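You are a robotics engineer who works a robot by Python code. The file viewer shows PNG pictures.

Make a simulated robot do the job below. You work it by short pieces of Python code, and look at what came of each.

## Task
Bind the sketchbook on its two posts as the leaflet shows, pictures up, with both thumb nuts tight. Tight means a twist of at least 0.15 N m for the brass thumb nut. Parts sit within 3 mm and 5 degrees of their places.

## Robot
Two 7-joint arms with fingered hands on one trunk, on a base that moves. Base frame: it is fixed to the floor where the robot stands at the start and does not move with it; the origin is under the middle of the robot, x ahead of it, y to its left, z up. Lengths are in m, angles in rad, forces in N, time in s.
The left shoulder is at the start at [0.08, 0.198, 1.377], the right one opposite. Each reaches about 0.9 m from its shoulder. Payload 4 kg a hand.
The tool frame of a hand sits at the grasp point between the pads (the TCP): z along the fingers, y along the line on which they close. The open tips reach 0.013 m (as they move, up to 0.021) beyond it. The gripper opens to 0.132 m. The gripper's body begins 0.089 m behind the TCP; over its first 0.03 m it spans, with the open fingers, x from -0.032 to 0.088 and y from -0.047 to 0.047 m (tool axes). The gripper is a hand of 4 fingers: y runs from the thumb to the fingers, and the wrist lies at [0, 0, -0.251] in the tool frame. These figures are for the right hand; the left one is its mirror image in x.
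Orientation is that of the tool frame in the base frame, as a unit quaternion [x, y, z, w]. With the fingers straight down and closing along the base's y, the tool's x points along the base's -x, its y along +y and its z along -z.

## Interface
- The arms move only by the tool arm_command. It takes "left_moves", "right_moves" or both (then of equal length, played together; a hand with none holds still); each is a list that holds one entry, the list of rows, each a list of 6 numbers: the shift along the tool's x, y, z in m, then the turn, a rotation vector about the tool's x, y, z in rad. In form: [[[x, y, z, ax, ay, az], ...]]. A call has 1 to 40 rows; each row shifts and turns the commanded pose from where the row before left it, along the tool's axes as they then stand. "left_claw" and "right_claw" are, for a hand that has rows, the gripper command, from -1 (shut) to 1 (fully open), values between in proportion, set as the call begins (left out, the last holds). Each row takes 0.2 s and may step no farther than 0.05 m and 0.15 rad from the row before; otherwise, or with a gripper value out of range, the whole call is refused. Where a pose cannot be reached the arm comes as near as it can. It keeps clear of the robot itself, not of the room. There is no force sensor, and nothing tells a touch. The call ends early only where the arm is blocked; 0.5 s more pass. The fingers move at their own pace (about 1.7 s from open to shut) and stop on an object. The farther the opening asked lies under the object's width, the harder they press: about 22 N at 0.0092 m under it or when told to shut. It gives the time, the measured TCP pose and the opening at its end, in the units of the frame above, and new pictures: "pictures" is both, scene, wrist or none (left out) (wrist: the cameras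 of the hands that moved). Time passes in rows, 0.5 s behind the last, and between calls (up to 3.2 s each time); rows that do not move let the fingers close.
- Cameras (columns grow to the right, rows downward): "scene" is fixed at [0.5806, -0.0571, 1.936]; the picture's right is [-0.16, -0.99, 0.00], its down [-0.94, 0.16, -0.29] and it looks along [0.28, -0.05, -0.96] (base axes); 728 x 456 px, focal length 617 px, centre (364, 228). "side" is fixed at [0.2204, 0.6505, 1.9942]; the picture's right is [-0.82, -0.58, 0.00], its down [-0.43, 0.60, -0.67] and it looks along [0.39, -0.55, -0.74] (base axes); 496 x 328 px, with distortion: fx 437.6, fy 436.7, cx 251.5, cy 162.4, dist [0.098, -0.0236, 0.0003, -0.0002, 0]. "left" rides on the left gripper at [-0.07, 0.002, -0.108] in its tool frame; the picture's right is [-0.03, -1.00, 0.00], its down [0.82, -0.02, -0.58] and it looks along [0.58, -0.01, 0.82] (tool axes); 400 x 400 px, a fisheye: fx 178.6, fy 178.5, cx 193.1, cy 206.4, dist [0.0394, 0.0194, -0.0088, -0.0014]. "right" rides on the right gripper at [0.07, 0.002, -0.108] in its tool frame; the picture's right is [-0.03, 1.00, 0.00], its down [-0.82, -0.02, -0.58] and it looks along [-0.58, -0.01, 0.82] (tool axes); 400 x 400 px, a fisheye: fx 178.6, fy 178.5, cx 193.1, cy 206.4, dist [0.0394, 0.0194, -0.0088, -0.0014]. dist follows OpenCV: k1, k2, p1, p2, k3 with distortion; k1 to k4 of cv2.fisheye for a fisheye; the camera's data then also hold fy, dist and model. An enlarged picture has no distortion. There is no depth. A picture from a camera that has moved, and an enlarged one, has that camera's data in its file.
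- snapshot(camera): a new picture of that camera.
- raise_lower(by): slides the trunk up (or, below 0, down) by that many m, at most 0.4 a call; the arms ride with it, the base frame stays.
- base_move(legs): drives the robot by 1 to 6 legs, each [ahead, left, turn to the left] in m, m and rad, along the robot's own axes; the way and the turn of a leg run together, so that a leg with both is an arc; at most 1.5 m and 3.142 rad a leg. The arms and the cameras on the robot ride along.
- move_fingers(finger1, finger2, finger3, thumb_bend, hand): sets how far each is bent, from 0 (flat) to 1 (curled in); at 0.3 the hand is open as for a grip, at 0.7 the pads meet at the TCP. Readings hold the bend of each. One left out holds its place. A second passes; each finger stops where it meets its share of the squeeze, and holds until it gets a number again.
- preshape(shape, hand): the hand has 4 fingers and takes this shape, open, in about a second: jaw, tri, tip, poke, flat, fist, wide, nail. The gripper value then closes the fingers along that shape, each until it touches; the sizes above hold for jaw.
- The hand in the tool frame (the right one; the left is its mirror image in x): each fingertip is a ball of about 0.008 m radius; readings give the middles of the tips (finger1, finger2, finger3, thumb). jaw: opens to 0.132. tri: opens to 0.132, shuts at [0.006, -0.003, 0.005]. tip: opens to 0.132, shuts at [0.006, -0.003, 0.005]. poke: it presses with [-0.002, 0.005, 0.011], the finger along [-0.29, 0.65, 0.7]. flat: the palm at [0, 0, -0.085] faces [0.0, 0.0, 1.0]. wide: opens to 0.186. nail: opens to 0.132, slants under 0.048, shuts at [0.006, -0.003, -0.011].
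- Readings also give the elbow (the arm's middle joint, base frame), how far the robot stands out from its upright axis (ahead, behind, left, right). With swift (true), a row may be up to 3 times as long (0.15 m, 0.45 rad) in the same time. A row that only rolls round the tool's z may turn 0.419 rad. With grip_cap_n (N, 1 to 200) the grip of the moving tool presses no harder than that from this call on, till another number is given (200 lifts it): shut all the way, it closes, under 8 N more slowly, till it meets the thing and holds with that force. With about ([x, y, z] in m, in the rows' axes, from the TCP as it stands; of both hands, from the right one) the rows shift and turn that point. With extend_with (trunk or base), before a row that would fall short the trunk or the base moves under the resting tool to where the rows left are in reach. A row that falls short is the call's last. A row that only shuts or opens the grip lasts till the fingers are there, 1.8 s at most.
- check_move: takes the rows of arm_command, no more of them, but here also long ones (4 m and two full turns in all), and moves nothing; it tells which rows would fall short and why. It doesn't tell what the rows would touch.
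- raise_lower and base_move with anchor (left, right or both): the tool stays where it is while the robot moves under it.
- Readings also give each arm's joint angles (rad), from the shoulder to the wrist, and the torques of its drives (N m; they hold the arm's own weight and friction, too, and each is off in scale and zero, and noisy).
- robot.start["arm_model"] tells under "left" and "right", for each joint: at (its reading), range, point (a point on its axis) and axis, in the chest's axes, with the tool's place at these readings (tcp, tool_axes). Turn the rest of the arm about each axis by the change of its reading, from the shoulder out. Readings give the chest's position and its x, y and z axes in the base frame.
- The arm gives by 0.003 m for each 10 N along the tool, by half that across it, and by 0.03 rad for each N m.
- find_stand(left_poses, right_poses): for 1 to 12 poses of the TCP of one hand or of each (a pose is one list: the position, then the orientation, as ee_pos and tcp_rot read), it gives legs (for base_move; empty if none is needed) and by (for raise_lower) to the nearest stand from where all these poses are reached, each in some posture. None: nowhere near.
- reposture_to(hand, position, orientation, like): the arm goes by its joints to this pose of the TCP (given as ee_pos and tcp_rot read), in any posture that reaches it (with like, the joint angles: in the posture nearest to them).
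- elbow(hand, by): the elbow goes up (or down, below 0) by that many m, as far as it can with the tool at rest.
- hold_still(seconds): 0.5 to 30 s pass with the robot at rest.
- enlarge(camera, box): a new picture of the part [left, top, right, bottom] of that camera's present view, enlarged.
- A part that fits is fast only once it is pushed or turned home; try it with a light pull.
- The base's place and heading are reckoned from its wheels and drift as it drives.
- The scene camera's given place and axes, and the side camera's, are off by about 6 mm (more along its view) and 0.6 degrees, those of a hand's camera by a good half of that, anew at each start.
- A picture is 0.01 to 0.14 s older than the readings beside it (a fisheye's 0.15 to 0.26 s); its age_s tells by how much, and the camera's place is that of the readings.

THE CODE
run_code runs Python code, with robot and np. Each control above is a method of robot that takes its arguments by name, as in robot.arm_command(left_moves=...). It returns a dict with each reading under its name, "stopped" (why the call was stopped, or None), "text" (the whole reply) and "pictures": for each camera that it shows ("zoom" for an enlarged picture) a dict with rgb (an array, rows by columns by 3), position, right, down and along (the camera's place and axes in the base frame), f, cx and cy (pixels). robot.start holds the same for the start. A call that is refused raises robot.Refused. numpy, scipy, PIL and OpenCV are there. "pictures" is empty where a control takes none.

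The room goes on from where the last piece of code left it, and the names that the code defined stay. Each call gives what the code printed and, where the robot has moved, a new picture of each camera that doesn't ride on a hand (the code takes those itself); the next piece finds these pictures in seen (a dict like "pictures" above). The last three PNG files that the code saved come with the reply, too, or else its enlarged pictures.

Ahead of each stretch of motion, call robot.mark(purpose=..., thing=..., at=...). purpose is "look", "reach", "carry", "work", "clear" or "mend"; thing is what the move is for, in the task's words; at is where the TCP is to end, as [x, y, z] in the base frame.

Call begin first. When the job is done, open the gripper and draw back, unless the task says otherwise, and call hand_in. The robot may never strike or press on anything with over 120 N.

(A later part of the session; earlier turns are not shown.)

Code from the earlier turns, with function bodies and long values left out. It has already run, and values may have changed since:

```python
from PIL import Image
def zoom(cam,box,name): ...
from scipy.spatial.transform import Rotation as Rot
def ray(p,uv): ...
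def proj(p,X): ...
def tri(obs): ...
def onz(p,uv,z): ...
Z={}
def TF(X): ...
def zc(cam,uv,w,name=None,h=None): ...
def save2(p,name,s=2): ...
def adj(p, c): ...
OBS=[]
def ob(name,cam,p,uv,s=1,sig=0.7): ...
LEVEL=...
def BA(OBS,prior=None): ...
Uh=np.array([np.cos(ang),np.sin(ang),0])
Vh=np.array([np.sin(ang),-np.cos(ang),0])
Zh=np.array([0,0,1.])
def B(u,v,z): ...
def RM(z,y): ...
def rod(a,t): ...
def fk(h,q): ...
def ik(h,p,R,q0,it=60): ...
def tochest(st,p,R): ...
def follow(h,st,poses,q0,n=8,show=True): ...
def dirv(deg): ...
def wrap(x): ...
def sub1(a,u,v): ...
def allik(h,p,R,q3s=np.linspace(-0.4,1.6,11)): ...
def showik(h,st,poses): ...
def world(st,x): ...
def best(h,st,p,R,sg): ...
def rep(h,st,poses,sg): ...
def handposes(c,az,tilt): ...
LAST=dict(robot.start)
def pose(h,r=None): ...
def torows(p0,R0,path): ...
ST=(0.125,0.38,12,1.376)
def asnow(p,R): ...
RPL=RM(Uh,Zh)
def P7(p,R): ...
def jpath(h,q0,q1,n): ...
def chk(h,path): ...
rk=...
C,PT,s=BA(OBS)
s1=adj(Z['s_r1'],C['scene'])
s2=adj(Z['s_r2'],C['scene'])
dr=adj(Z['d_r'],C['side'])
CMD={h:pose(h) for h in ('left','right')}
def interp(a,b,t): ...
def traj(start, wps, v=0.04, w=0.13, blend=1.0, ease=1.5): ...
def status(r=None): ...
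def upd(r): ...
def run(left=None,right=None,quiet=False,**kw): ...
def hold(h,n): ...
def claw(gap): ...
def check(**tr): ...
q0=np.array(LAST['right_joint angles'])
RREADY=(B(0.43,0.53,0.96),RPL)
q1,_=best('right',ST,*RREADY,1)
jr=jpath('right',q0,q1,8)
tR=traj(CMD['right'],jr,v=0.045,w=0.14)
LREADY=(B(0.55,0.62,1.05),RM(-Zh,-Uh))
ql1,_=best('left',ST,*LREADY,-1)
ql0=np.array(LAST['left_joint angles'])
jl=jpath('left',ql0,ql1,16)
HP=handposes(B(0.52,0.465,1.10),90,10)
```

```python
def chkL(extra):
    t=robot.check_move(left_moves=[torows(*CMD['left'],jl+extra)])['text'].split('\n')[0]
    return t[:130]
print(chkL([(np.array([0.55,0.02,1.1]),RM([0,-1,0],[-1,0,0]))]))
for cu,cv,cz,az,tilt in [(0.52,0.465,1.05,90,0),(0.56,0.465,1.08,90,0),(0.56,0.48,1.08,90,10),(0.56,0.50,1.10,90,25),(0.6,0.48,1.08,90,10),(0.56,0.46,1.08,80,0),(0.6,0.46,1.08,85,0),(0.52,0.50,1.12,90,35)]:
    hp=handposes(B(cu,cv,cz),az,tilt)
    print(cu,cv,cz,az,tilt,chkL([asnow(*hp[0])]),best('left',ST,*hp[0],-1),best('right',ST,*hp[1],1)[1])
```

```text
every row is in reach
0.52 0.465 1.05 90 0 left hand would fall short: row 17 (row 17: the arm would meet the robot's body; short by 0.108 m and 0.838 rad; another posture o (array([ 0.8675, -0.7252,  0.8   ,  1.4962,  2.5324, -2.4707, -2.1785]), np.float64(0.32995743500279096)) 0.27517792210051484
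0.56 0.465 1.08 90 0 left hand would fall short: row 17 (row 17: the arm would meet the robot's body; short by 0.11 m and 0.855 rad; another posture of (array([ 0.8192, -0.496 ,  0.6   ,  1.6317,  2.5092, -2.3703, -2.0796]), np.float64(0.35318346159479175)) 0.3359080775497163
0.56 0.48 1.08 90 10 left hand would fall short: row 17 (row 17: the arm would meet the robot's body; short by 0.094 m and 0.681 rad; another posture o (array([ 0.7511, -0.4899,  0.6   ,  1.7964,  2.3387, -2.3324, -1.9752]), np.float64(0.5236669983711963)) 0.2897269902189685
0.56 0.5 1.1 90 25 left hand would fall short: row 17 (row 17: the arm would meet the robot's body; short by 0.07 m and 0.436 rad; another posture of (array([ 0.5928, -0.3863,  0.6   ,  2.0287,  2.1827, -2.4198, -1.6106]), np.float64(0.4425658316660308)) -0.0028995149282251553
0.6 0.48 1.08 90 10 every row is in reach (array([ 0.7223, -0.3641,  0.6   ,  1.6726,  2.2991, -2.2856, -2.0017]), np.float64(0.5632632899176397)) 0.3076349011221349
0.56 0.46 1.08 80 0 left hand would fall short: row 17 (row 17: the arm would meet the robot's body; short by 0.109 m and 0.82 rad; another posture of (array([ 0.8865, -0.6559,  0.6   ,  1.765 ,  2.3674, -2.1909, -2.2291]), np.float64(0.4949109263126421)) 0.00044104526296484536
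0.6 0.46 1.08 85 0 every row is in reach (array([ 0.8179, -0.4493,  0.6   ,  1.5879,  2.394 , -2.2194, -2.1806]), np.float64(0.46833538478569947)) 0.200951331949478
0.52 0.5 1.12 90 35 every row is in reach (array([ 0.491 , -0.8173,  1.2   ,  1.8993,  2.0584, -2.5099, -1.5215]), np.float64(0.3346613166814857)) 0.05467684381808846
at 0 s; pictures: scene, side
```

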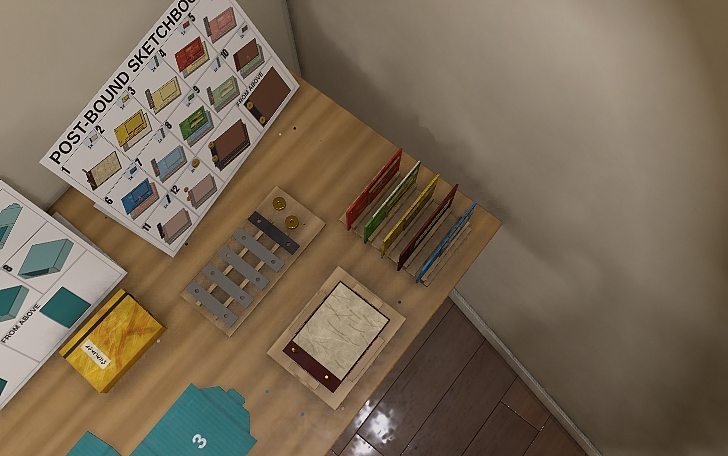

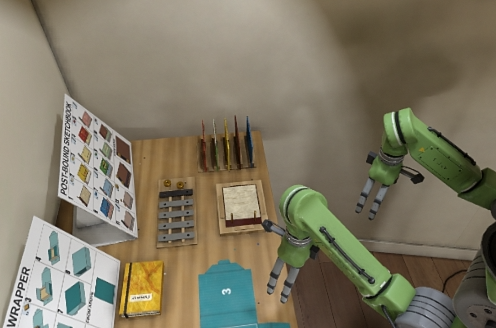

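```python
def jpath2(h,q0,q1,dq,n): return [(lambda f:(f[0]+np.array([0,0,1.376]),f[1]))(fk(h,q0+(q1-q0)*k/n+dq*np.sin(np.pi*k/n))) for k in range(1,n+1)]
jl2=jpath2('left',ql0,ql1,np.array([0,-0.15,-0.5,0.25,0,0,0]),14);jl2[-1]=asnow(*LREADY)
print([tuple(p.round(2)) for p,R in jl2][::2])
def short(t): return t.split('\n')[0][:120].replace('hand would fall short','')
def asnow2(p,R,st):
    pc,Rc=tochest(st,p,R);return pc+np.array([0,0,1.376]),Rc
def hposes(c,az,tilt,vl=0.052,vr=0.085):
    # c: page centre; left holds the top edge vl from the hinge, right the bottom edge vr from the hinge
    d=dirv(az)*np.cos(np.radians(tilt))-Zh*np.sin(np.radians(tilt));n=np.cross(dirv(az),Zh);Rl=RM(d,n);e=Rl[:,0]
    return (c-0.052*d+(vl-0.0765)*e,Rl),(c+0.052*d+(vr-0.0765)*e,RM(-d,n))
for st in [(0.125,0.38,12,1.376),(0.125,0.38,12,1.335),(0.11,0.38,15,1.335)]:
  for cu,cv,cz,az,tilt in [(0.58,0.47,1.10,95,10),(0.60,0.47,1.10,95,10),(0.60,0.48,1.10,100,10),(0.58,0.49,1.12,95,20)]:
    (pl,Rl),(pr,Rr)=hposes(B(cu,cv,cz),az,tilt)
    lp=[(B(0.55,0.72,0.97),RM(-Zh,-Uh)),(pl,Rl),(pl-0.015*Rl[:,2],Rl),(B(0.756,0.41,0.92),RM(-Zh,Vh)),(B(0.546,0.44,0.92),RM(-Zh,Vh)),(B(0.546,0.44,0.85),RM(-Zh,Vh)),(B(0.546,0.44,0.93),RM(-Zh,Vh)),(B(0.63,0.72,0.97),RM(-Zh,-Uh))]
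    rp=[(pr-0.025*Rr[:,2],Rr),(pr,Rr),(B(0.475,0.52,0.92),RPL),(B(0.475,0.52,0.875),RPL),(B(0.44,0.52,0.875),RPL)]
    a_=robot.check_move(left_moves=[torows(*CMD['left'],jl2+[asnow2(*x,st) for x in lp[:4]])])['text']
    b_=robot.check_move(right_moves=[torows(*CMD['right'],jr+[asnow2(*x,st) for x in rp])])['text']
    print(st,(cu,cv,cz,az,tilt),short(a_),'|',short(b_),round(best('left',st,*lp[2],-1)[1],2),round(best('right',st,*rp[0],1)[1],2),TF(pr-0.276*Rr[:,2]).round(2))
```

```text
[(np.float64(0.44), np.float64(0.25), np.float64(1.01)), (np.float64(0.52), np.float64(0.33), np.float64(1.03)), (np.float64(0.62), np.float64(0.25), np.float64(1.08)), (np.float64(0.65), np.float64(0.06), np.float64(1.1)), (np.float64(0.59), np.float64(-0.11), np.float64(1.07)), (np.float64(0.49), np.float64(-0.15), np.float64(1.02)), (np.float64(0.47), np.float64(-0.07), np.float64(1.01))]
(0.125, 0.38, 12, 1.376) (0.58, 0.47, 1.1, 95, 10) left : row 16 (row 16: the arm would meet the robot's body; short by 0.145 m and 0.611 rad; another | every row is in reach 0.28 0.37 [0.55 0.79 1.05]
(0.125, 0.38, 12, 1.376) (0.6, 0.47, 1.1, 95, 10) every row is in reach | every row is in reach 0.31 0.4 [0.57 0.79 1.05]
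(0.125, 0.38, 12, 1.376) (0.6, 0.48, 1.1, 100, 10) every row is in reach | every row is in reach 0.26 0.48 [0.54 0.8  1.05]
(0.125, 0.38, 12, 1.376) (0.58, 0.49, 1.12, 95, 20) left : row 16 (row 16: the arm would meet the robot's body; short by 0.124 m and 0.471 rad; another | every row is in reach 0.29 0.3 [0.55 0.8  1.02]
(0.125, 0.38, 12, 1.335) (0.58, 0.47, 1.1, 95, 10) left : row 16 (row 16: the arm would meet the robot's body; short by 0.145 m and 0.611 rad; another | every row is in reach 0.26 0.42 [0.55 0.79 1.05]
(0.125, 0.38, 12, 1.335) (0.6, 0.47, 1.1, 95, 10) every row is in reach | every row is in reach 0.28 0.43 [0.57 0.79 1.05]
(0.125, 0.38, 12, 1.335) (0.6, 0.48, 1.1, 100, 10) every row is in reach | every row is in reach 0.23 0.55 [0.54 0.8  1.05]
(0.125, 0.38, 12, 1.335) (0.58, 0.49, 1.12, 95, 20) left : row 16 (row 16: the arm would meet the robot's body; short by 0.124 m and 0.471 rad; another | every row is in reach 0.26 0.36 [0.55 0.8  1.02]
(0.11, 0.38, 15, 1.335) (0.58, 0.47, 1.1, 95, 10) every row is in reach | every row is in reach 0.34 0.43 [0.55 0.79 1.05]
(0.11, 0.38, 15, 1.335) (0.6, 0.47, 1.1, 95, 10) every row is in reach | every row is in reach 0.36 0.44 [0.57 0.79 1.05]
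(0.11, 0.38, 15, 1.335) (0.6, 0.48, 1.1, 100, 10) every row is in reach | every row is in reach 0.29 0.56 [0.54 0.8  1.05]
(0.11, 0.38, 15, 1.335) (0.58, 0.49, 1.12, 95, 20) every row is in reach | every row is in reach 0.31 0.37 [0.55 0.8  1.02]
at 0 s; pictures: scene, side
```

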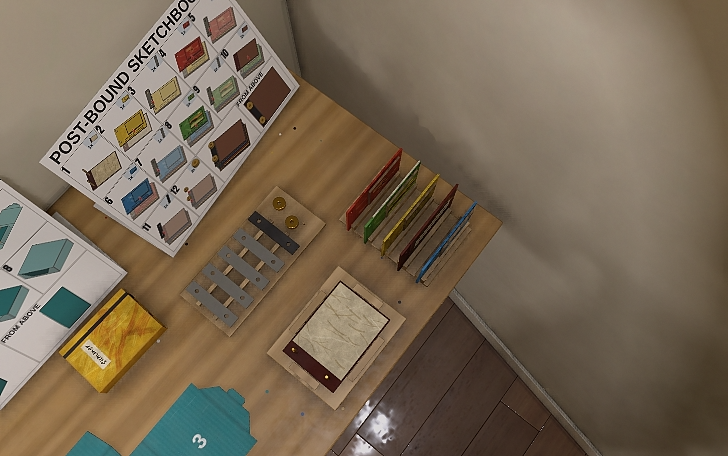

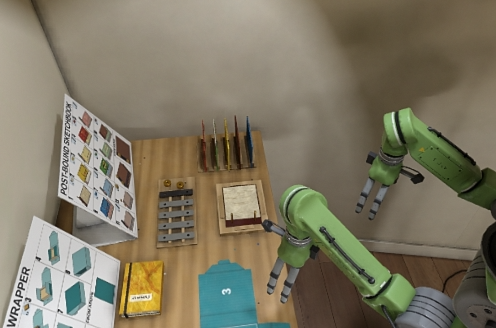

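```python
ST=(0.12,0.38,13,1.376)
def segd(a0,a1,b0,b1):
    A=a0+np.linspace(0,1,12)[:,None]*(a1-a0);Bb=b0+np.linspace(0,1,12)[:,None]*(b1-b0);return np.linalg.norm(A[:,None]-Bb[None],axis=2).min()
def apart(tl,tr):
    n=max(len(tl),len(tr));tl=list(tl)+[tl[-1]]*(n-len(tl));tr=list(tr)+[tr[-1]]*(n-len(tr))
    return np.array([segd(a[0],a[0]-0.251*a[1][:,2],b[0],b[0]-0.251*b[1][:,2]) for a,b in zip(tl,tr)])
RREADY=(B(0.42,0.53,0.95),RPL);q1,_=best('right',ST,*RREADY,1)
jr=jpath('right',q0,q1,8);jr[-1]=asnow(*RREADY)
jr=[(p-np.array([0.04,0,0.02])*np.sin(np.pi*(k+1)/8),R) for k,(p,R) in enumerate(jr)]
tR=traj(CMD['right'],jr,v=0.048,w=0.147)
LREADY=(B(0.55,0.66,1.07),RM(-Zh,-Uh));ql1,_=best('left',ST,*LREADY,-1)
jl2=jpath2('left',ql0,ql1,np.array([0,-0.05,-0.35,0.25,0,0,0]),14);jl2[-1]=asnow(*LREADY)
tL=traj(CMD['left'],jl2,v=0.048,w=0.147)
print(len(tR),len(tL),apart(tL,tR).round(2))
print(check(left=tL,right=tR))
HP=hposes(B(0.61,0.465,1.10),97,10)
print(short(robot.check_move(left_moves=[torows(*CMD['left'],tL[::-1][::2][::-1]+[asnow(*HP[0])])])['text']))
```

```text
34 38 [0.33 0.32 0.31 0.3  0.29 0.28 0.28 0.28 0.28 0.27 0.28 0.28 0.29 0.29 0.3  0.31 0.32 0.32 0.33 0.33 0.33 0.32 0.31 0.29 0.28 0.27 0.27 0.26 0.26
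 0.27 0.27 0.27 0.27 0.26 0.24 0.23 0.22 0.22]
every row is in reach
left 
every row is in reach
at 0 s; pictures: scene, side
```

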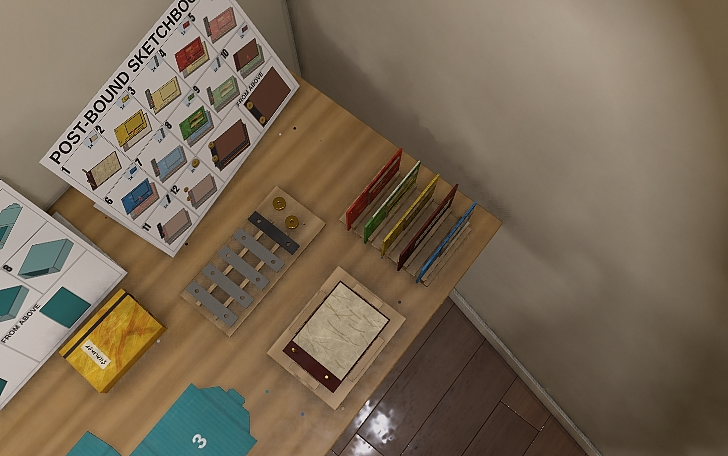

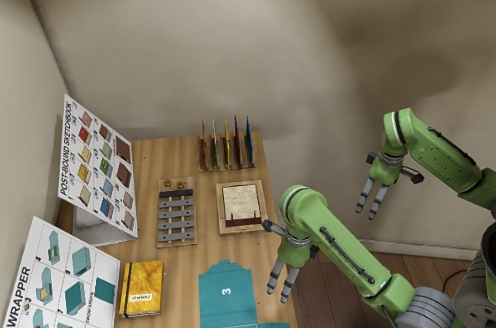

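```python
robot.mark(purpose='reach',thing='yellow page',at=[float(x) for x in tL[-1][0]])
r=run(left=tL,right=tR,left_claw=claw(0.022),right_claw=claw(0.030))
print(r['text'])
```

```text
left at [0.3537 0.3674 1.0716] off mm [-2.2 -2.2  1.6] rot [-0.0024  0.0038 -0.0013] gap 0.021 q [-0.5   0.14  1.52  0.25  0.95 -2.45 -1.19] elb [0.25 0.08 1.26]
right at [0.257  0.2131 0.9511] off mm [-1.6 -0.5  1.1] rot [-0.0029 -0.0026  0.0034] gap 0.0296 q [-1.22 -1.18  1.02  1.19  0.77  1.02 -1.1 ] elb [-0.2   0.27  1.14]
t 8.8 chest [0.0021, -0.0023, 1.3715] stopped None
clock: 8.8
left_ee_pos: [0.5087, -0.0363, 1.0716]
left_tcp_rot: [0.862, -0.507, 0.001, 0.002]
left_finger_gap: 0.021
left_shape: jaw
left_bend: [0.64, 0.64, 0.64, 0.64]
left_fingertips: [[-0.018, 0.0194, 0.0058], [0.018, 0.0191, 0.0047], [0.0185, -0.0195, 0.0044], [-0.0183, -0.0184, 0.006]]
left_joint angles: [-0.496, 0.136, 1.524, 0.25, 0.951, -2.45, -1.192]
left_joint torques: [-0.12, 13.01, 11.51, 6.62, -0.06, -0.09, 0.01]
left_elbow: [0.243, 0.1061, 1.2566]
right_ee_pos: [0.3336, 0.0136, 0.9511]
right_tcp_rot: [0.36, 0.607, 0.61, 0.359]
right_finger_gap: 0.0296
right_shape: jaw
right_bend: [0.61, 0.61, 0.61, 0.61]
right_fingertips: [[0.0184, 0.0232, 0.0055], [-0.0183, 0.0228, 0.0052], [-0.0182, -0.0239, 0.0048], [0.0183, -0.023, 0.005]]
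right_joint angles: [-1.223, -1.18, 1.019, 1.194, 0.766, 1.019, -1.105]
right_joint torques: [0.33, -2.71, 6.01, 6.65, -0.76, 0.54, -0.05]
right_elbow: [0.0294, -0.3339, 1.1382]
left joints allow a turn about the tool's z of: [2.094, -4.189]
right joints allow a turn about the tool's z of: [4.189, -1.92]
trunk travel left (down, up): [-0.786, 0.054]
robot x, y, heading: [0.0005, 0.0026, -0.001]
stands out: [0.575, 0.275, 0.288, 0.423]
chest position: [0.0021, -0.0023, 1.3715]
chest axes: [[1.0, 0.0, -0.0013], [0.0, 1.0, 0.0009], [0.0013, -0.0009, 1.0]]
at 9 s; pictures: scene, side
```

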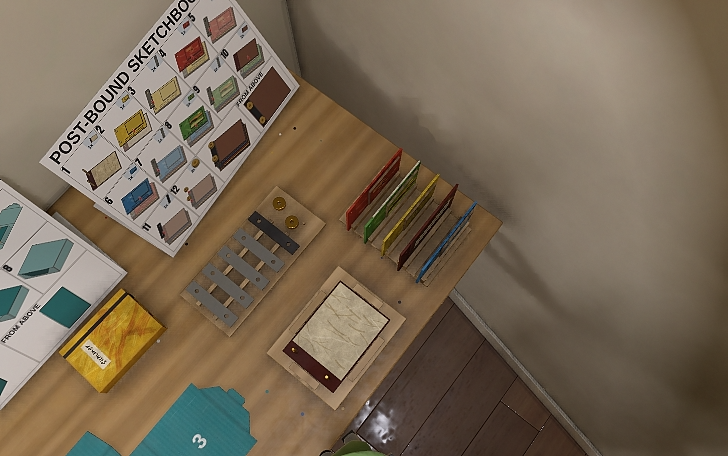

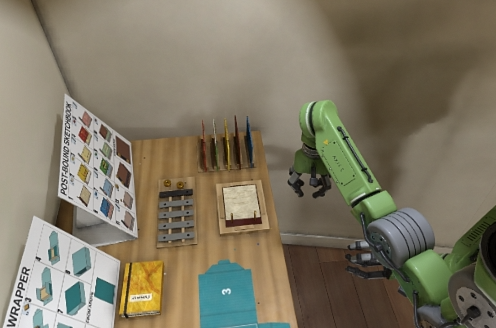

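```python
Z['d_rh']=zc('side',(375,262),80);save2(Z['d_rh'],'z1.png',2)
Z['d_lh']=zc('side',(310,178),80);save2(Z['d_lh'],'z2.png',2)
a=robot.snapshot(camera='left')['pictures']['left']; b=robot.snapshot(camera='right')['pictures']['right']
Image.fromarray(np.hstack([a['rgb'],b['rgb']])).resize((1600,800),Image.LANCZOS).save('w.png')
```

```text
at 9 s; pictures: z1.png, z2.png, w.png
```

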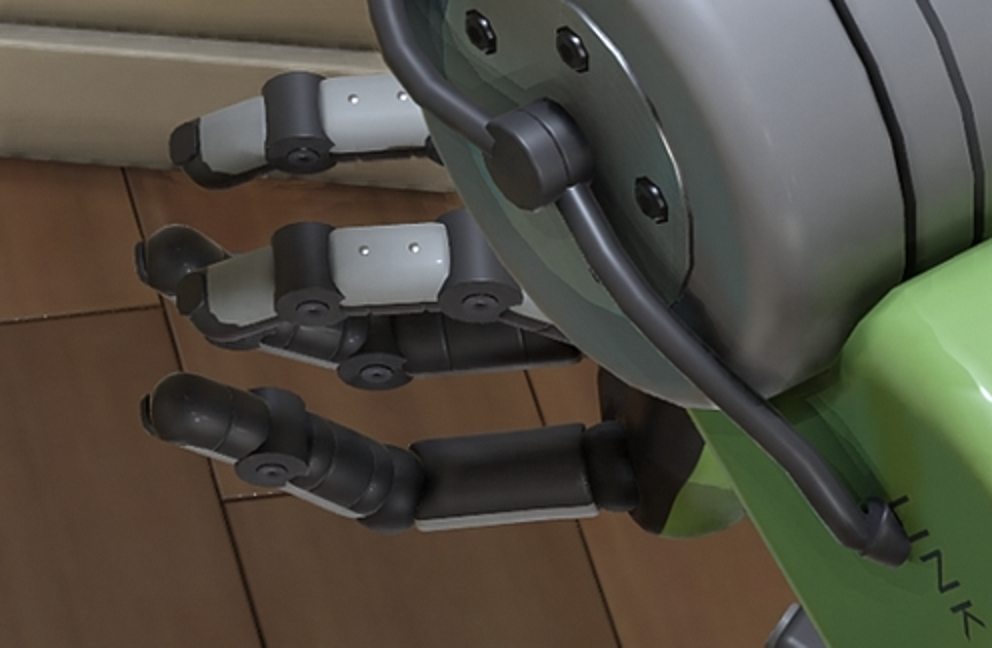

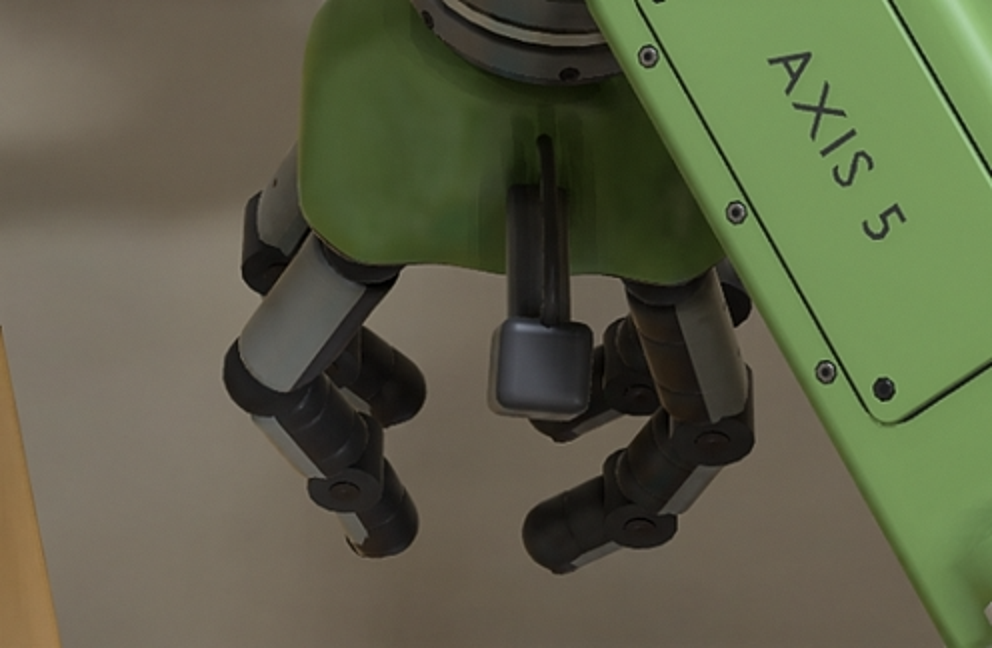

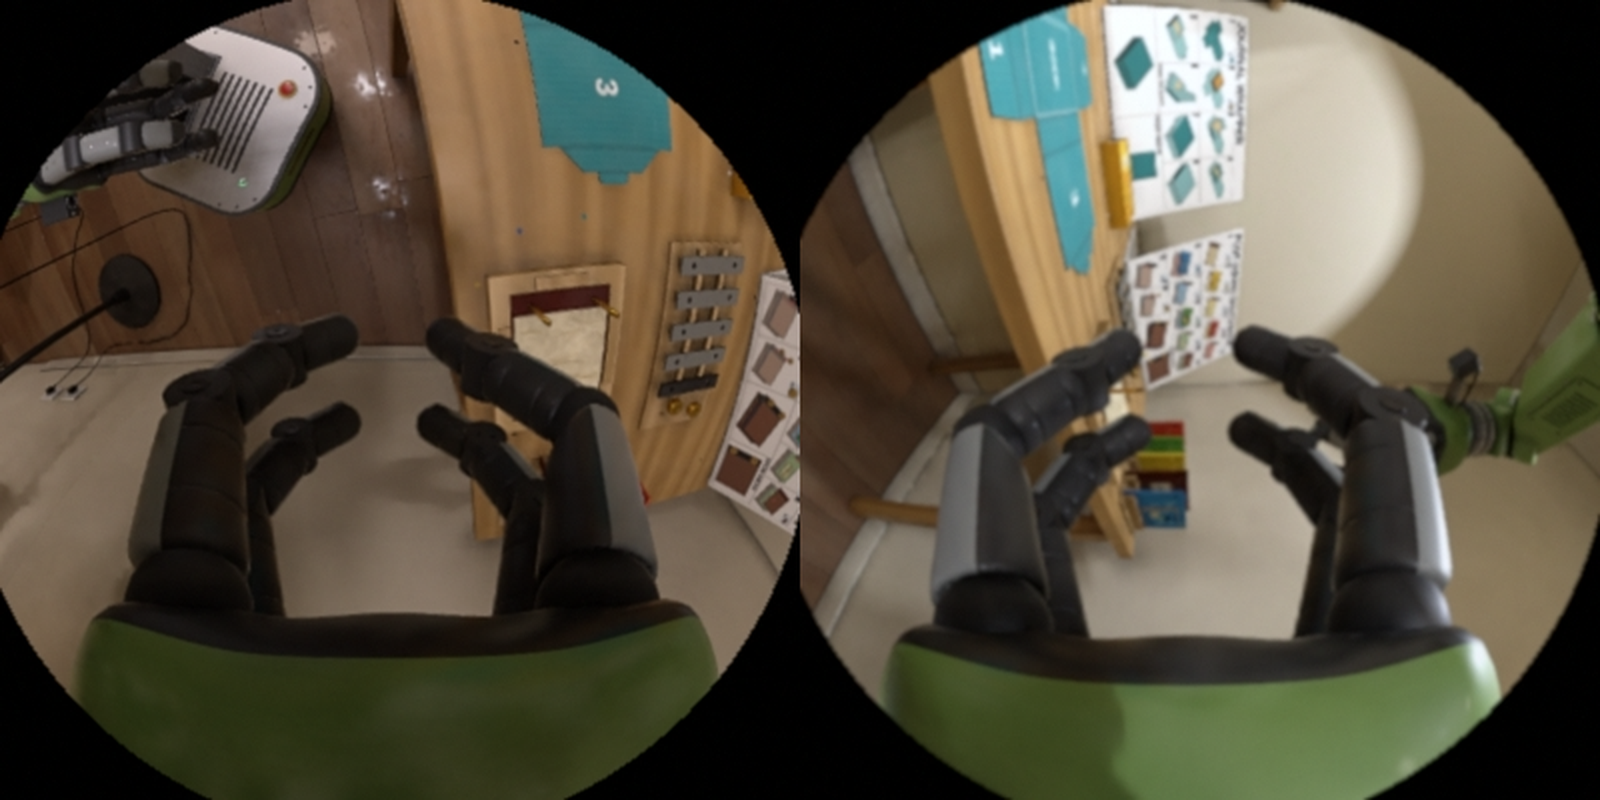

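```python
ST=(0.12,0.354,0,1.376)
CMD={h:pose(h) for h in ('left','right')}
def hposes(c,az,vl=0.030,vr=0.095,half=0.054):
    d=dirv(az);e=dirv(az+90)   # e: hinge -> fore edge
    return (c+(vl-0.0765)*e+(half-0.003)*Zh,RM(-Zh,-d)),(c+(vr-0.0765)*e-0.005*d,RM(d,Zh))
RDN=RM(-Zh,Uh);LRK=RM(-Zh,-Uh);LST=RM(-Zh,Vh)
print(TF(RDN[:,0]),TF(LRK[:,0]),TF(LST[:,0]))
HP=hposes(B(0.63,0.575,0.99),28)
Lp=[('rackY',B(0.55,0.70,0.935),LRK),('rackR',B(0.63,0.70,0.935),LRK),('rackB',B(0.47,0.70,0.935),LRK),('outB',B(0.47,0.66,1.06),LRK),('outB2',B(0.47,0.53,0.97),LRK),('hand',)+HP[0],('up',HP[0][0]+0.02*Zh,HP[0][1]),('wait',B(0.74,0.33,0.96),LST),('strip1',B(0.756,0.41,0.845),LST),('post',B(0.546,0.44,0.92),LST),('black',B(0.716,0.58,0.84),LST),('nutN',B(0.724,0.616,0.84),LST),('postN',B(0.49,0.44,0.92),LST)]
rep('left',ST,Lp,-1)
def pitched(az,pit): 
    d=dirv(az);return RM(d*np.cos(np.radians(pit))-Zh*np.sin(np.radians(pit)),Zh*np.cos(np.radians(pit))+d*np.sin(np.radians(pit)))
Rp=[('wait',B(0.375,0.57,0.95),pitched(13,0)),('pre',HP[1][0]-0.04*HP[1][1][:,2],HP[1][1]),('hand',)+HP[1],('m30',B(0.58,0.57,0.98),pitched(22,30)),('m60',B(0.55,0.54,0.95),pitched(12,60)),('place',B(0.526,0.523,0.91),RDN),('low',B(0.526,0.523,0.855),RDN),('up',B(0.526,0.523,0.92),RDN),('wait2',B(0.36,0.60,0.92),pitched(15,45))]
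rep('right',ST,Rp,1)
print(short(robot.check_move(left_moves=[torows(*CMD['left'],[asnow(*x[1:]) for x in Lp])])['text']))
print(short(robot.check_move(right_moves=[torows(*CMD['right'],[asnow(*x[1:]) for x in Rp+Rp[1:3]])])['text']))
```

```text
[ 0. -1.  0.] [0. 1. 0.] [ 1.  0. -0.]
   left rackY    0.50 [-0.34  0.28  0.6   0.98  0.88 -2.36 -1.19] elb [0.41 0.43 1.14] j3 [0.33 0.3  1.21] wr(robot) [ 0.55  0.03 -0.19] reach 0.536
   left rackR    0.64 [-0.21  0.45  0.6   0.68  0.75 -2.15 -1.45] elb [0.45 0.45 1.17] j3 [0.35 0.32 1.23] wr(robot) [ 0.61  0.08 -0.19] reach 0.576
   left rackB    0.37 [-0.49  0.16  0.6   1.16  0.98 -2.49 -0.94] elb [0.37 0.42 1.11] j3 [0.32 0.29 1.21] wr(robot) [ 0.49 -0.02 -0.19] reach 0.505
   left outB    -0.13 [-0.46 -0.14  1.4   0.82  1.42 -2.99 -0.53] elb [0.37 0.4  1.19] j3 [0.3  0.24 1.21] wr(robot) [ 0.46  0.01 -0.06] reach 0.436
   left outB2    0.26 [-0.3  -0.75  1.4   1.3   1.02 -2.55 -1.08] elb [0.32 0.27 1.14] j3 [0.25 0.16 1.25] wr(robot) [ 0.38  0.1  -0.15] reach 0.350
   left hand     0.15 [ 0.06 -0.14  1.4   0.76  1.16 -2.72 -1.79] elb [0.43 0.35 1.19] j3 [0.29 0.24 1.21] wr(robot) [ 0.52  0.22 -0.08] reach 0.446
   left up      -0.05 [ 0.06 -0.11  1.4   0.78  1.35 -2.91 -1.61] elb [0.43 0.36 1.2 ] j3 [0.3  0.25 1.21] wr(robot) [ 0.52  0.22 -0.06] reach 0.442
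   left wait     0.46 [ 0.57 -0.17  1.2   0.85  0.9  -2.39 -0.5 ] elb [0.44 0.28 1.15] j3 [0.28 0.26 1.21] wr(robot) [ 0.44  0.43 -0.16] reach 0.465
   left strip1   0.85 [ 0.41  0.14  0.6   0.9   0.67 -2.02 -0.58] elb [0.47 0.31 1.11] j3 [0.33 0.27 1.21] wr(robot) [ 0.51  0.38 -0.28] reach 0.547
   left post     0.35 [ 0.08 -0.62  1.    1.55  0.99 -2.51  0.07] elb [0.31 0.26 1.1 ] j3 [0.23 0.2  1.24] wr(robot) [ 0.37  0.22 -0.2 ] reach 0.360
   left black    0.51 [ 0.06  0.35  0.6   0.55  0.57 -1.81 -0.34] elb [0.48 0.39 1.15] j3 [0.36 0.3  1.22] wr(robot) [ 0.59  0.23 -0.28] reach 0.590
   left nutN     0.44 [ 0.02  0.56  0.4   0.47  0.53 -1.72 -0.33] elb [0.5  0.42 1.17] j3 [0.38 0.32 1.23] wr(robot) [ 0.62  0.21 -0.28] reach 0.616
   left postN    0.38 [-0.05 -0.77  1.    1.69  0.97 -2.48  0.19] elb [0.28 0.23 1.1 ] j3 [0.23 0.18 1.26] wr(robot) [ 0.33  0.18 -0.2 ] reach 0.327
   right wait     0.38 [-1.18 -0.77  0.2   1.77  0.91  0.88 -1.24] elb [-0.11  0.63  1.1 ] j3 [-0.06  0.6   1.26] wr(robot) [ 0.11 -0.11 -0.43] reach 0.436
   right pre      0.82 [-1.05 -0.31  0.6   1.15  1.2   0.94 -1.64] elb [0.08 0.54 1.07] j3 [-0.    0.57  1.22] wr(robot) [ 0.24  0.09 -0.39] reach 0.508
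   right hand     0.90 [-0.97 -0.21  0.6   1.03  1.18  0.85 -1.57] elb [0.11 0.54 1.07] j3 [0.01 0.56 1.21] wr(robot) [ 0.28  0.1  -0.39] reach 0.527
   right m30      0.38 [-0.93 -0.5   1.    1.21  2.2   1.01 -2.62] elb [0.08 0.55 1.1 ] j3 [-0.03  0.57  1.23] wr(robot) [ 0.28  0.07 -0.27] reach 0.433
   right m60      0.21 [-0.84  0.29 -0.2   1.99  2.37  1.92  2.8 ] elb [0.14 0.54 1.05] j3 [0.09 0.55 1.22] wr(robot) [ 0.34  0.09 -0.21] reach 0.436
   right place    0.56 [-0.8   0.19  0.6   1.04  2.3   2.31  2.36] elb [0.22 0.54 1.12] j3 [0.08 0.55 1.21] wr(robot) [ 0.41  0.15 -0.21] reach 0.527
   right low      0.40 [-0.8   0.18  0.6   0.87  2.46  2.03  2.53] elb [0.22 0.54 1.12] j3 [0.08 0.55 1.21] wr(robot) [ 0.41  0.15 -0.27] reach 0.551
   right up       0.50 [-0.8   0.2   0.6   1.06  2.26  2.36  2.32] elb [0.22 0.54 1.12] j3 [0.08 0.55 1.21] wr(robot) [ 0.41  0.15 -0.2 ] reach 0.523
   right wait2   -0.05 [-0.73 -1.1   0.8   1.88  2.64  0.98 -3.05] elb [-0.12  0.55  1.13] j3 [-0.1   0.55  1.3 ] wr(robot) [ 0.18 -0.1  -0.28] reach 0.313
left : row 10 (row 10: the arm would meet the robot's body; short by 0.066 m and 0.0 rad; another p
right : row 5, 6, 7, 8, 9 (row 5: joint 3, 7 at its end (1 is at the shoulder); short by 0.012 m an
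at 9 s; pictures: scene, side
```

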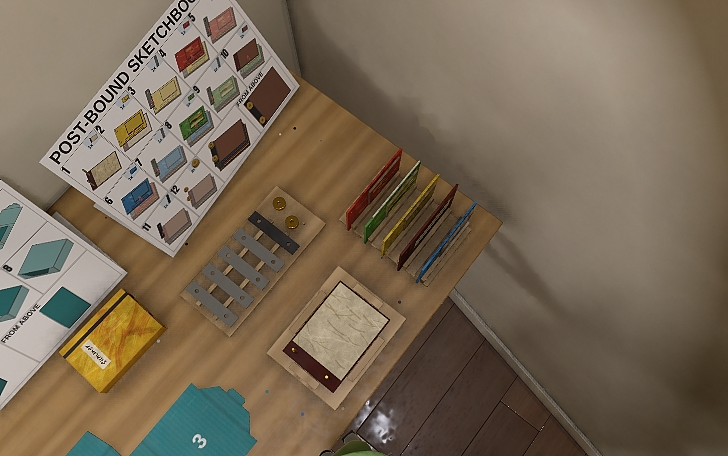

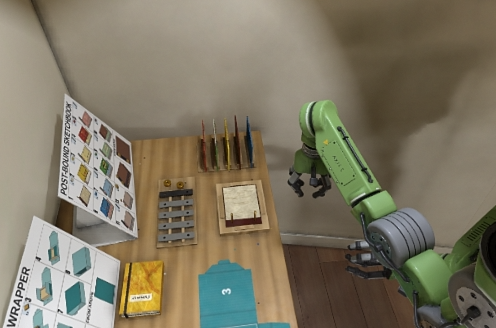

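```python
def flip(R): return R@np.diag([-1.,-1,1])
def hposes(c,az,vl=0.030,vr=0.095,half=0.054):
    d=dirv(az);e=dirv(az+90)
    return (c+(vl-0.0765)*e+(half-0.003)*Zh,RM(-Zh,-d)),(c+(vr-0.0765)*e-0.005*d,RM(d,-Zh))
RDN=RM(-Zh,-Uh)
def pitched(az,pit): 
    d=dirv(az);return RM(d*np.cos(np.radians(pit))-Zh*np.sin(np.radians(pit)),-Zh*np.cos(np.radians(pit))-d*np.sin(np.radians(pit)))
rollR=[(CMD['right'][0],CMD['right'][1]@rod(Zh,a_)) for a_ in (1.5,3.0)]
for st in [(0.11,0.355,5,1.376),(0.11,0.365,8,1.376),(0.115,0.365,10,1.376),(0.10,0.36,8,1.376),(0.12,0.35,6,1.376)]:
    HP=hposes(B(0.655,0.575,0.975),24)
    Lp=[('rackY',B(0.55,0.70,0.935),LRK),('rackR',B(0.63,0.70,0.935),LRK),('rackB',B(0.47,0.70,0.935),LRK),('outB',B(0.47,0.66,0.97),LRK),('outB2',B(0.47,0.52,1.0),LRK),('hand',)+HP[0],('up',HP[0][0]+0.02*Zh,HP[0][1]),('wait',B(0.74,0.33,0.96),LST),('strip1',B(0.756,0.41,0.845),LST),('post',B(0.546,0.44,0.92),LST),('post',B(0.546,0.44,0.85),LST),('black',B(0.716,0.58,0.84),LST),('postN',B(0.49,0.44,0.92),LST)]
    Rp=[('wait',B(0.375,0.59,0.95),pitched(10,0)),('pre',HP[1][0]-0.04*HP[1][1][:,2],HP[1][1]),('hand',)+HP[1],('m30',B(0.60,0.57,0.98),pitched(22,30)),('m60',B(0.56,0.54,0.95),pitched(12,60)),('place',B(0.526,0.523,0.91),RDN),('low',B(0.526,0.523,0.855),RDN),('up',B(0.526,0.523,0.92),RDN),('m45',B(0.47,0.58,0.94),pitched(15,45)),('wait',B(0.375,0.59,0.95),pitched(10,0))]
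    print(st,[round(float(best('left',st,*x[1:],-1)[1]),2) for x in Lp],[round(float(best('right',st,*x[1:],1)[1]),2) for x in Rp])
    print('  ',short(robot.check_move(left_moves=[torows(*CMD['left'],[asnow2(*x[1:],st) for x in Lp])])['text']))
    print('  ',short(robot.check_move(right_moves=[torows(*CMD['right'],rollR+[asnow2(*x[1:],st) for x in Rp])])['text']))
rep('right',(0.11,0.365,8,1.376),Rp,1)
```

```text
(0.11, 0.355, 5, 1.376) [0.61, 0.41, 0.45, 0.46, 0.07, 0.29, 0.26, 0.41, 0.72, 0.36, 0.59, 0.49, 0.36] [0.43, 0.87, 0.89, 0.65, 0.44, 0.53, 0.41, 0.48, 0.38, 0.43]
   every row is in reach
   right : row 7, 8 (row 7: the arm would meet the other arm; short by 0.006 m and 0.052 rad; another 
(0.11, 0.365, 8, 1.376) [0.62, 0.38, 0.46, 0.46, 0.07, 0.31, 0.26, 0.43, 0.68, 0.36, 0.59, 0.44, 0.36] [0.42, 0.85, 0.93, 0.7, 0.47, 0.5, 0.43, 0.44, 0.42, 0.42]
   every row is in reach
   right : row 7, 8 (row 7: the arm would meet the other arm; short by 0.005 m and 0.052 rad; another 
(0.115, 0.365, 10, 1.376) [0.64, 0.56, 0.48, 0.36, 0.08, 0.33, 0.26, 0.43, 0.67, 0.37, 0.59, 0.4, 0.36] [0.39, 0.82, 0.92, 0.71, 0.48, 0.46, 0.45, 0.4, 0.43, 0.39]
   every row is in reach
   every row is in reach
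(0.1, 0.36, 8, 1.376) [0.67, 0.5, 0.5, 0.38, 0.09, 0.38, 0.27, 0.35, 0.6, 0.37, 0.59, 0.52, 0.35] [0.44, 0.88, 0.89, 0.68, 0.45, 0.53, 0.41, 0.48, 0.4, 0.44]
   every row is in reach
   every row is in reach
(0.12, 0.35, 6, 1.376) [0.62, 0.39, 0.47, 0.35, 0.07, 0.28, 0.26, 0.38, 0.75, 0.36, 0.59, 0.51, 0.36] [0.4, 0.83, 0.94, 0.65, 0.45, 0.48, 0.43, 0.43, 0.36, 0.4]
   every row is in reach
   right : row 8 (row 8: the arm would meet the other arm; short by 0.056 m and 0.576 rad; another pos
   right wait     0.42 [-0.99 -0.74 -0.    1.9   0.82  0.8   2.03] elb [-0.12  0.65  1.1 ] j3 [-0.04  0.62  1.25] wr(robot) [ 0.12 -0.14 -0.43] reach 0.432
   right pre      0.85 [-0.91 -0.3   0.6   1.09  1.14  0.88  1.61] elb [0.1  0.56 1.07] j3 [0.02 0.59 1.22] wr(robot) [ 0.28  0.06 -0.4 ] reach 0.518
   right hand     0.93 [-0.83 -0.19  0.6   0.96  1.11  0.8   1.69] elb [0.13 0.56 1.07] j3 [0.03 0.58 1.21] wr(robot) [ 0.32  0.07 -0.4 ] reach 0.538
   right m30      0.70 [-0.84 -0.28  0.6   1.5   2.17  1.15  0.45] elb [0.1  0.56 1.07] j3 [0.02 0.58 1.22] wr(robot) [ 0.31  0.06 -0.27] reach 0.438
   right m60      0.47 [-0.75 -0.14  0.6   1.53  2.39  1.81 -0.23] elb [0.15 0.56 1.08] j3 [0.04 0.58 1.21] wr(robot) [ 0.35  0.06 -0.21] reach 0.431
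   right place    0.50 [-0.7   0.13  0.6   1.13  2.26  2.36 -0.78] elb [0.23 0.56 1.11] j3 [0.09 0.57 1.21] wr(robot) [ 0.43  0.1  -0.21] reach 0.511
   right low      0.43 [-0.7   0.12  0.6   0.97  2.44  2.08 -0.6 ] elb [0.22 0.56 1.11] j3 [0.08 0.57 1.21] wr(robot) [ 0.43  0.1  -0.27] reach 0.537
   right up       0.44 [-0.7   0.14  0.6   1.15  2.22  2.42 -0.82] elb [0.23 0.56 1.11] j3 [0.09 0.57 1.21] wr(robot) [ 0.43  0.1  -0.2 ] reach 0.507
   right m45      0.42 [-0.76 -0.63  0.6   1.87  2.44  1.33  0.09] elb [-0.    0.58  1.07] j3 [-0.03  0.59  1.24] wr(robot) [ 0.25 -0.03 -0.26] reach 0.351
   right wait     0.42 [-0.99 -0.74 -0.    1.9   0.82  0.8   2.03] elb [-0.12  0.65  1.1 ] j3 [-0.04  0.62  1.25] wr(robot) [ 0.12 -0.14 -0.43] reach 0.432
at 9 s; pictures: scene, side
```

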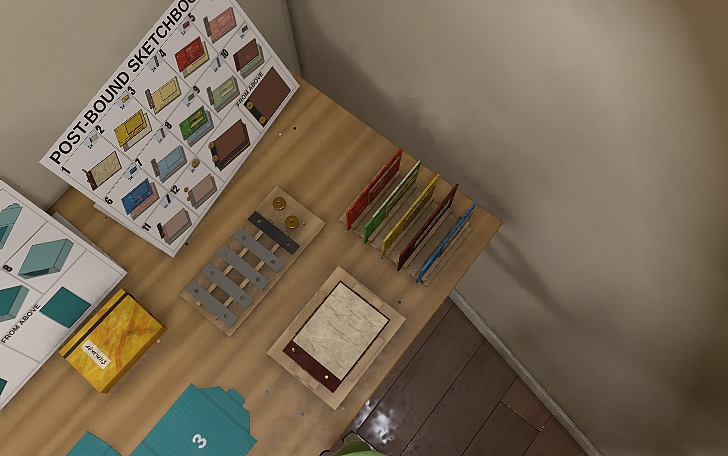

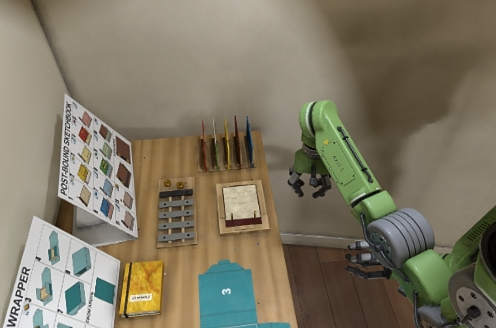

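```python
ST=(0.11,0.355,6,1.376)
x0,y0,h0=LAST['robot x, y, heading'];th=np.radians(6)-h0
dv=B(*ST[:2],0)-np.array([0.0015,0,0]);v=rod(Zh,-h0-th/2)@dv/np.sinc(th/2/np.pi)
endL=B(*ST[:2],0)+rod(Zh,th)@pose('left')[0]
robot.mark(purpose='reach',thing='yellow page',at=[float(x) for x in endL])
r=upd(robot.base_move(legs=[[float(v[0]),float(v[1]),float(th)]]))
CMD={h:pose(h) for h in ('left','right')};status();print(r['robot x, y, heading'],TF(r['chest position']),r['chest axes'])
a=robot.snapshot(camera='left')['pictures']['left']; b=robot.snapshot(camera='right')['pictures']['right']
Image.fromarray(np.hstack([a['rgb'],b['rgb']])).resize((1600,800),Image.LANCZOS).save('w.png')
```

```text
left at [0.4985 0.6846 1.0707] off mm [0. 0. 0.] rot [0. 0. 0.] gap 0.021 q [-0.5   0.14  1.52  0.24  0.96 -2.46 -1.19] elb [0.37 0.41 1.26]
right at [0.3861 0.5395 0.9502] off mm [0. 0. 0.] rot [0. 0. 0.] gap 0.0296 q [-1.22 -1.18  1.    1.22  0.78  1.01 -1.12] elb [-0.07  0.64  1.13]
t 11.7 chest [0.3195, -0.1908, 1.3697] stopped None
[0.3163, -0.186, 0.103] [0.1098 0.3556 1.3697] [[0.9947, 0.1024, -0.0024], [-0.1024, 0.9947, 0.0016], [0.0025, -0.0014, 1.0]]
at 12 s; pictures: scene, side, w.png
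```

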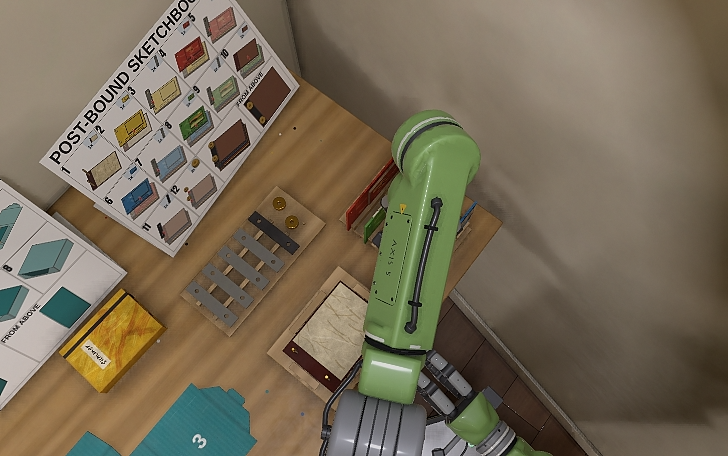

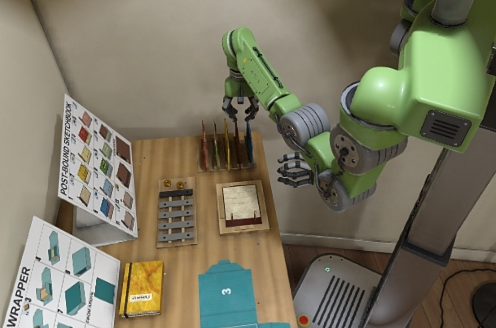

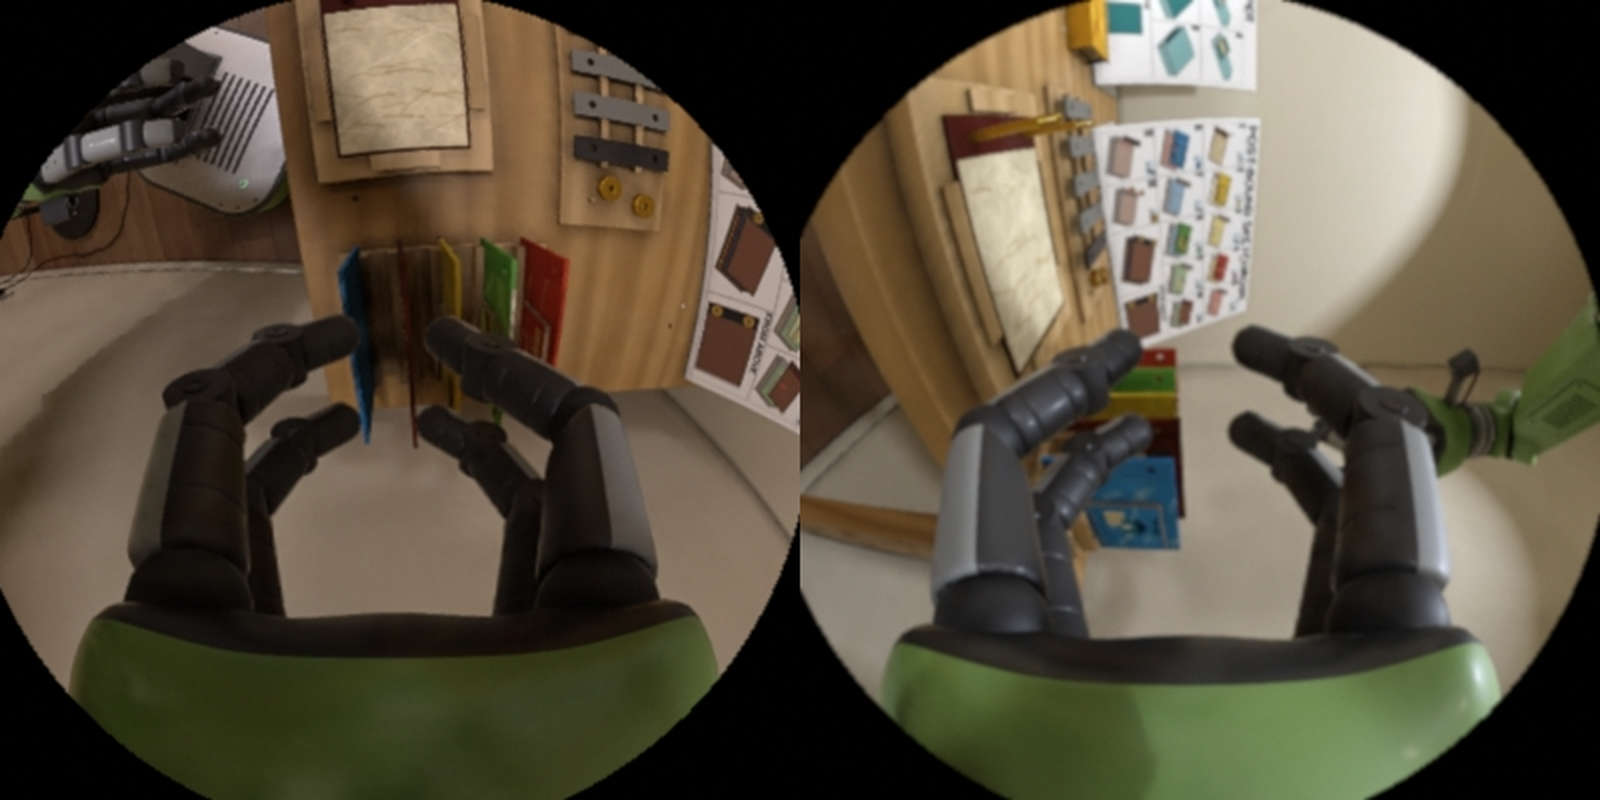

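```python
from PIL import ImageDraw
def view(cam):
    return robot.snapshot(camera=cam)['pictures'][cam]
def look(cam,X,w,marks=None,name=None,s=2,grid=True,cal=True):
    p0=view(cam);uv=proj(adj(p0,C[cam]),X)
    H,W=p0['rgb'].shape[:2];h=w*H/W
    uv=np.array([np.clip(uv[0],w/2,W-w/2),np.clip(uv[1],h/2,H-h/2)])
    p=zc(cam,uv,w);im=Image.fromarray(p['rgb']);im=im.resize((im.width*s,im.height*s),Image.BICUBIC);d=ImageDraw.Draw(im)
    for n,Y in (marks or {}).items():
        u,v=proj(adj(p,C[cam]),Y)*s
        if 0<u<im.width and 0<v<im.height:
            for a_,b_ in [((-9,0),(-3,0)),((3,0),(9,0)),((0,-9),(0,-3)),((0,3),(0,9))]: d.line([u+a_[0],v+a_[1],u+b_[0],v+b_[1]],fill=(0,255,255))
            d.text((u+10,v+8),f'{n} {u:.0f},{v:.0f}',fill=(0,255,255))
    if name: im.save(name)
    p['im']=im;return p
V1=look('left',PT['nN']+B(0,-0.03,0),70,PT,'z1.png')
V2=look('left',B(0.53,0.62,0.86),110,PT,'z2.png')
V3=look('right',B(0.52,0.45,0.86),70,PT,'z3.png')
```

```text
at 12 s; pictures: z1.png, z2.png, z3.png
```

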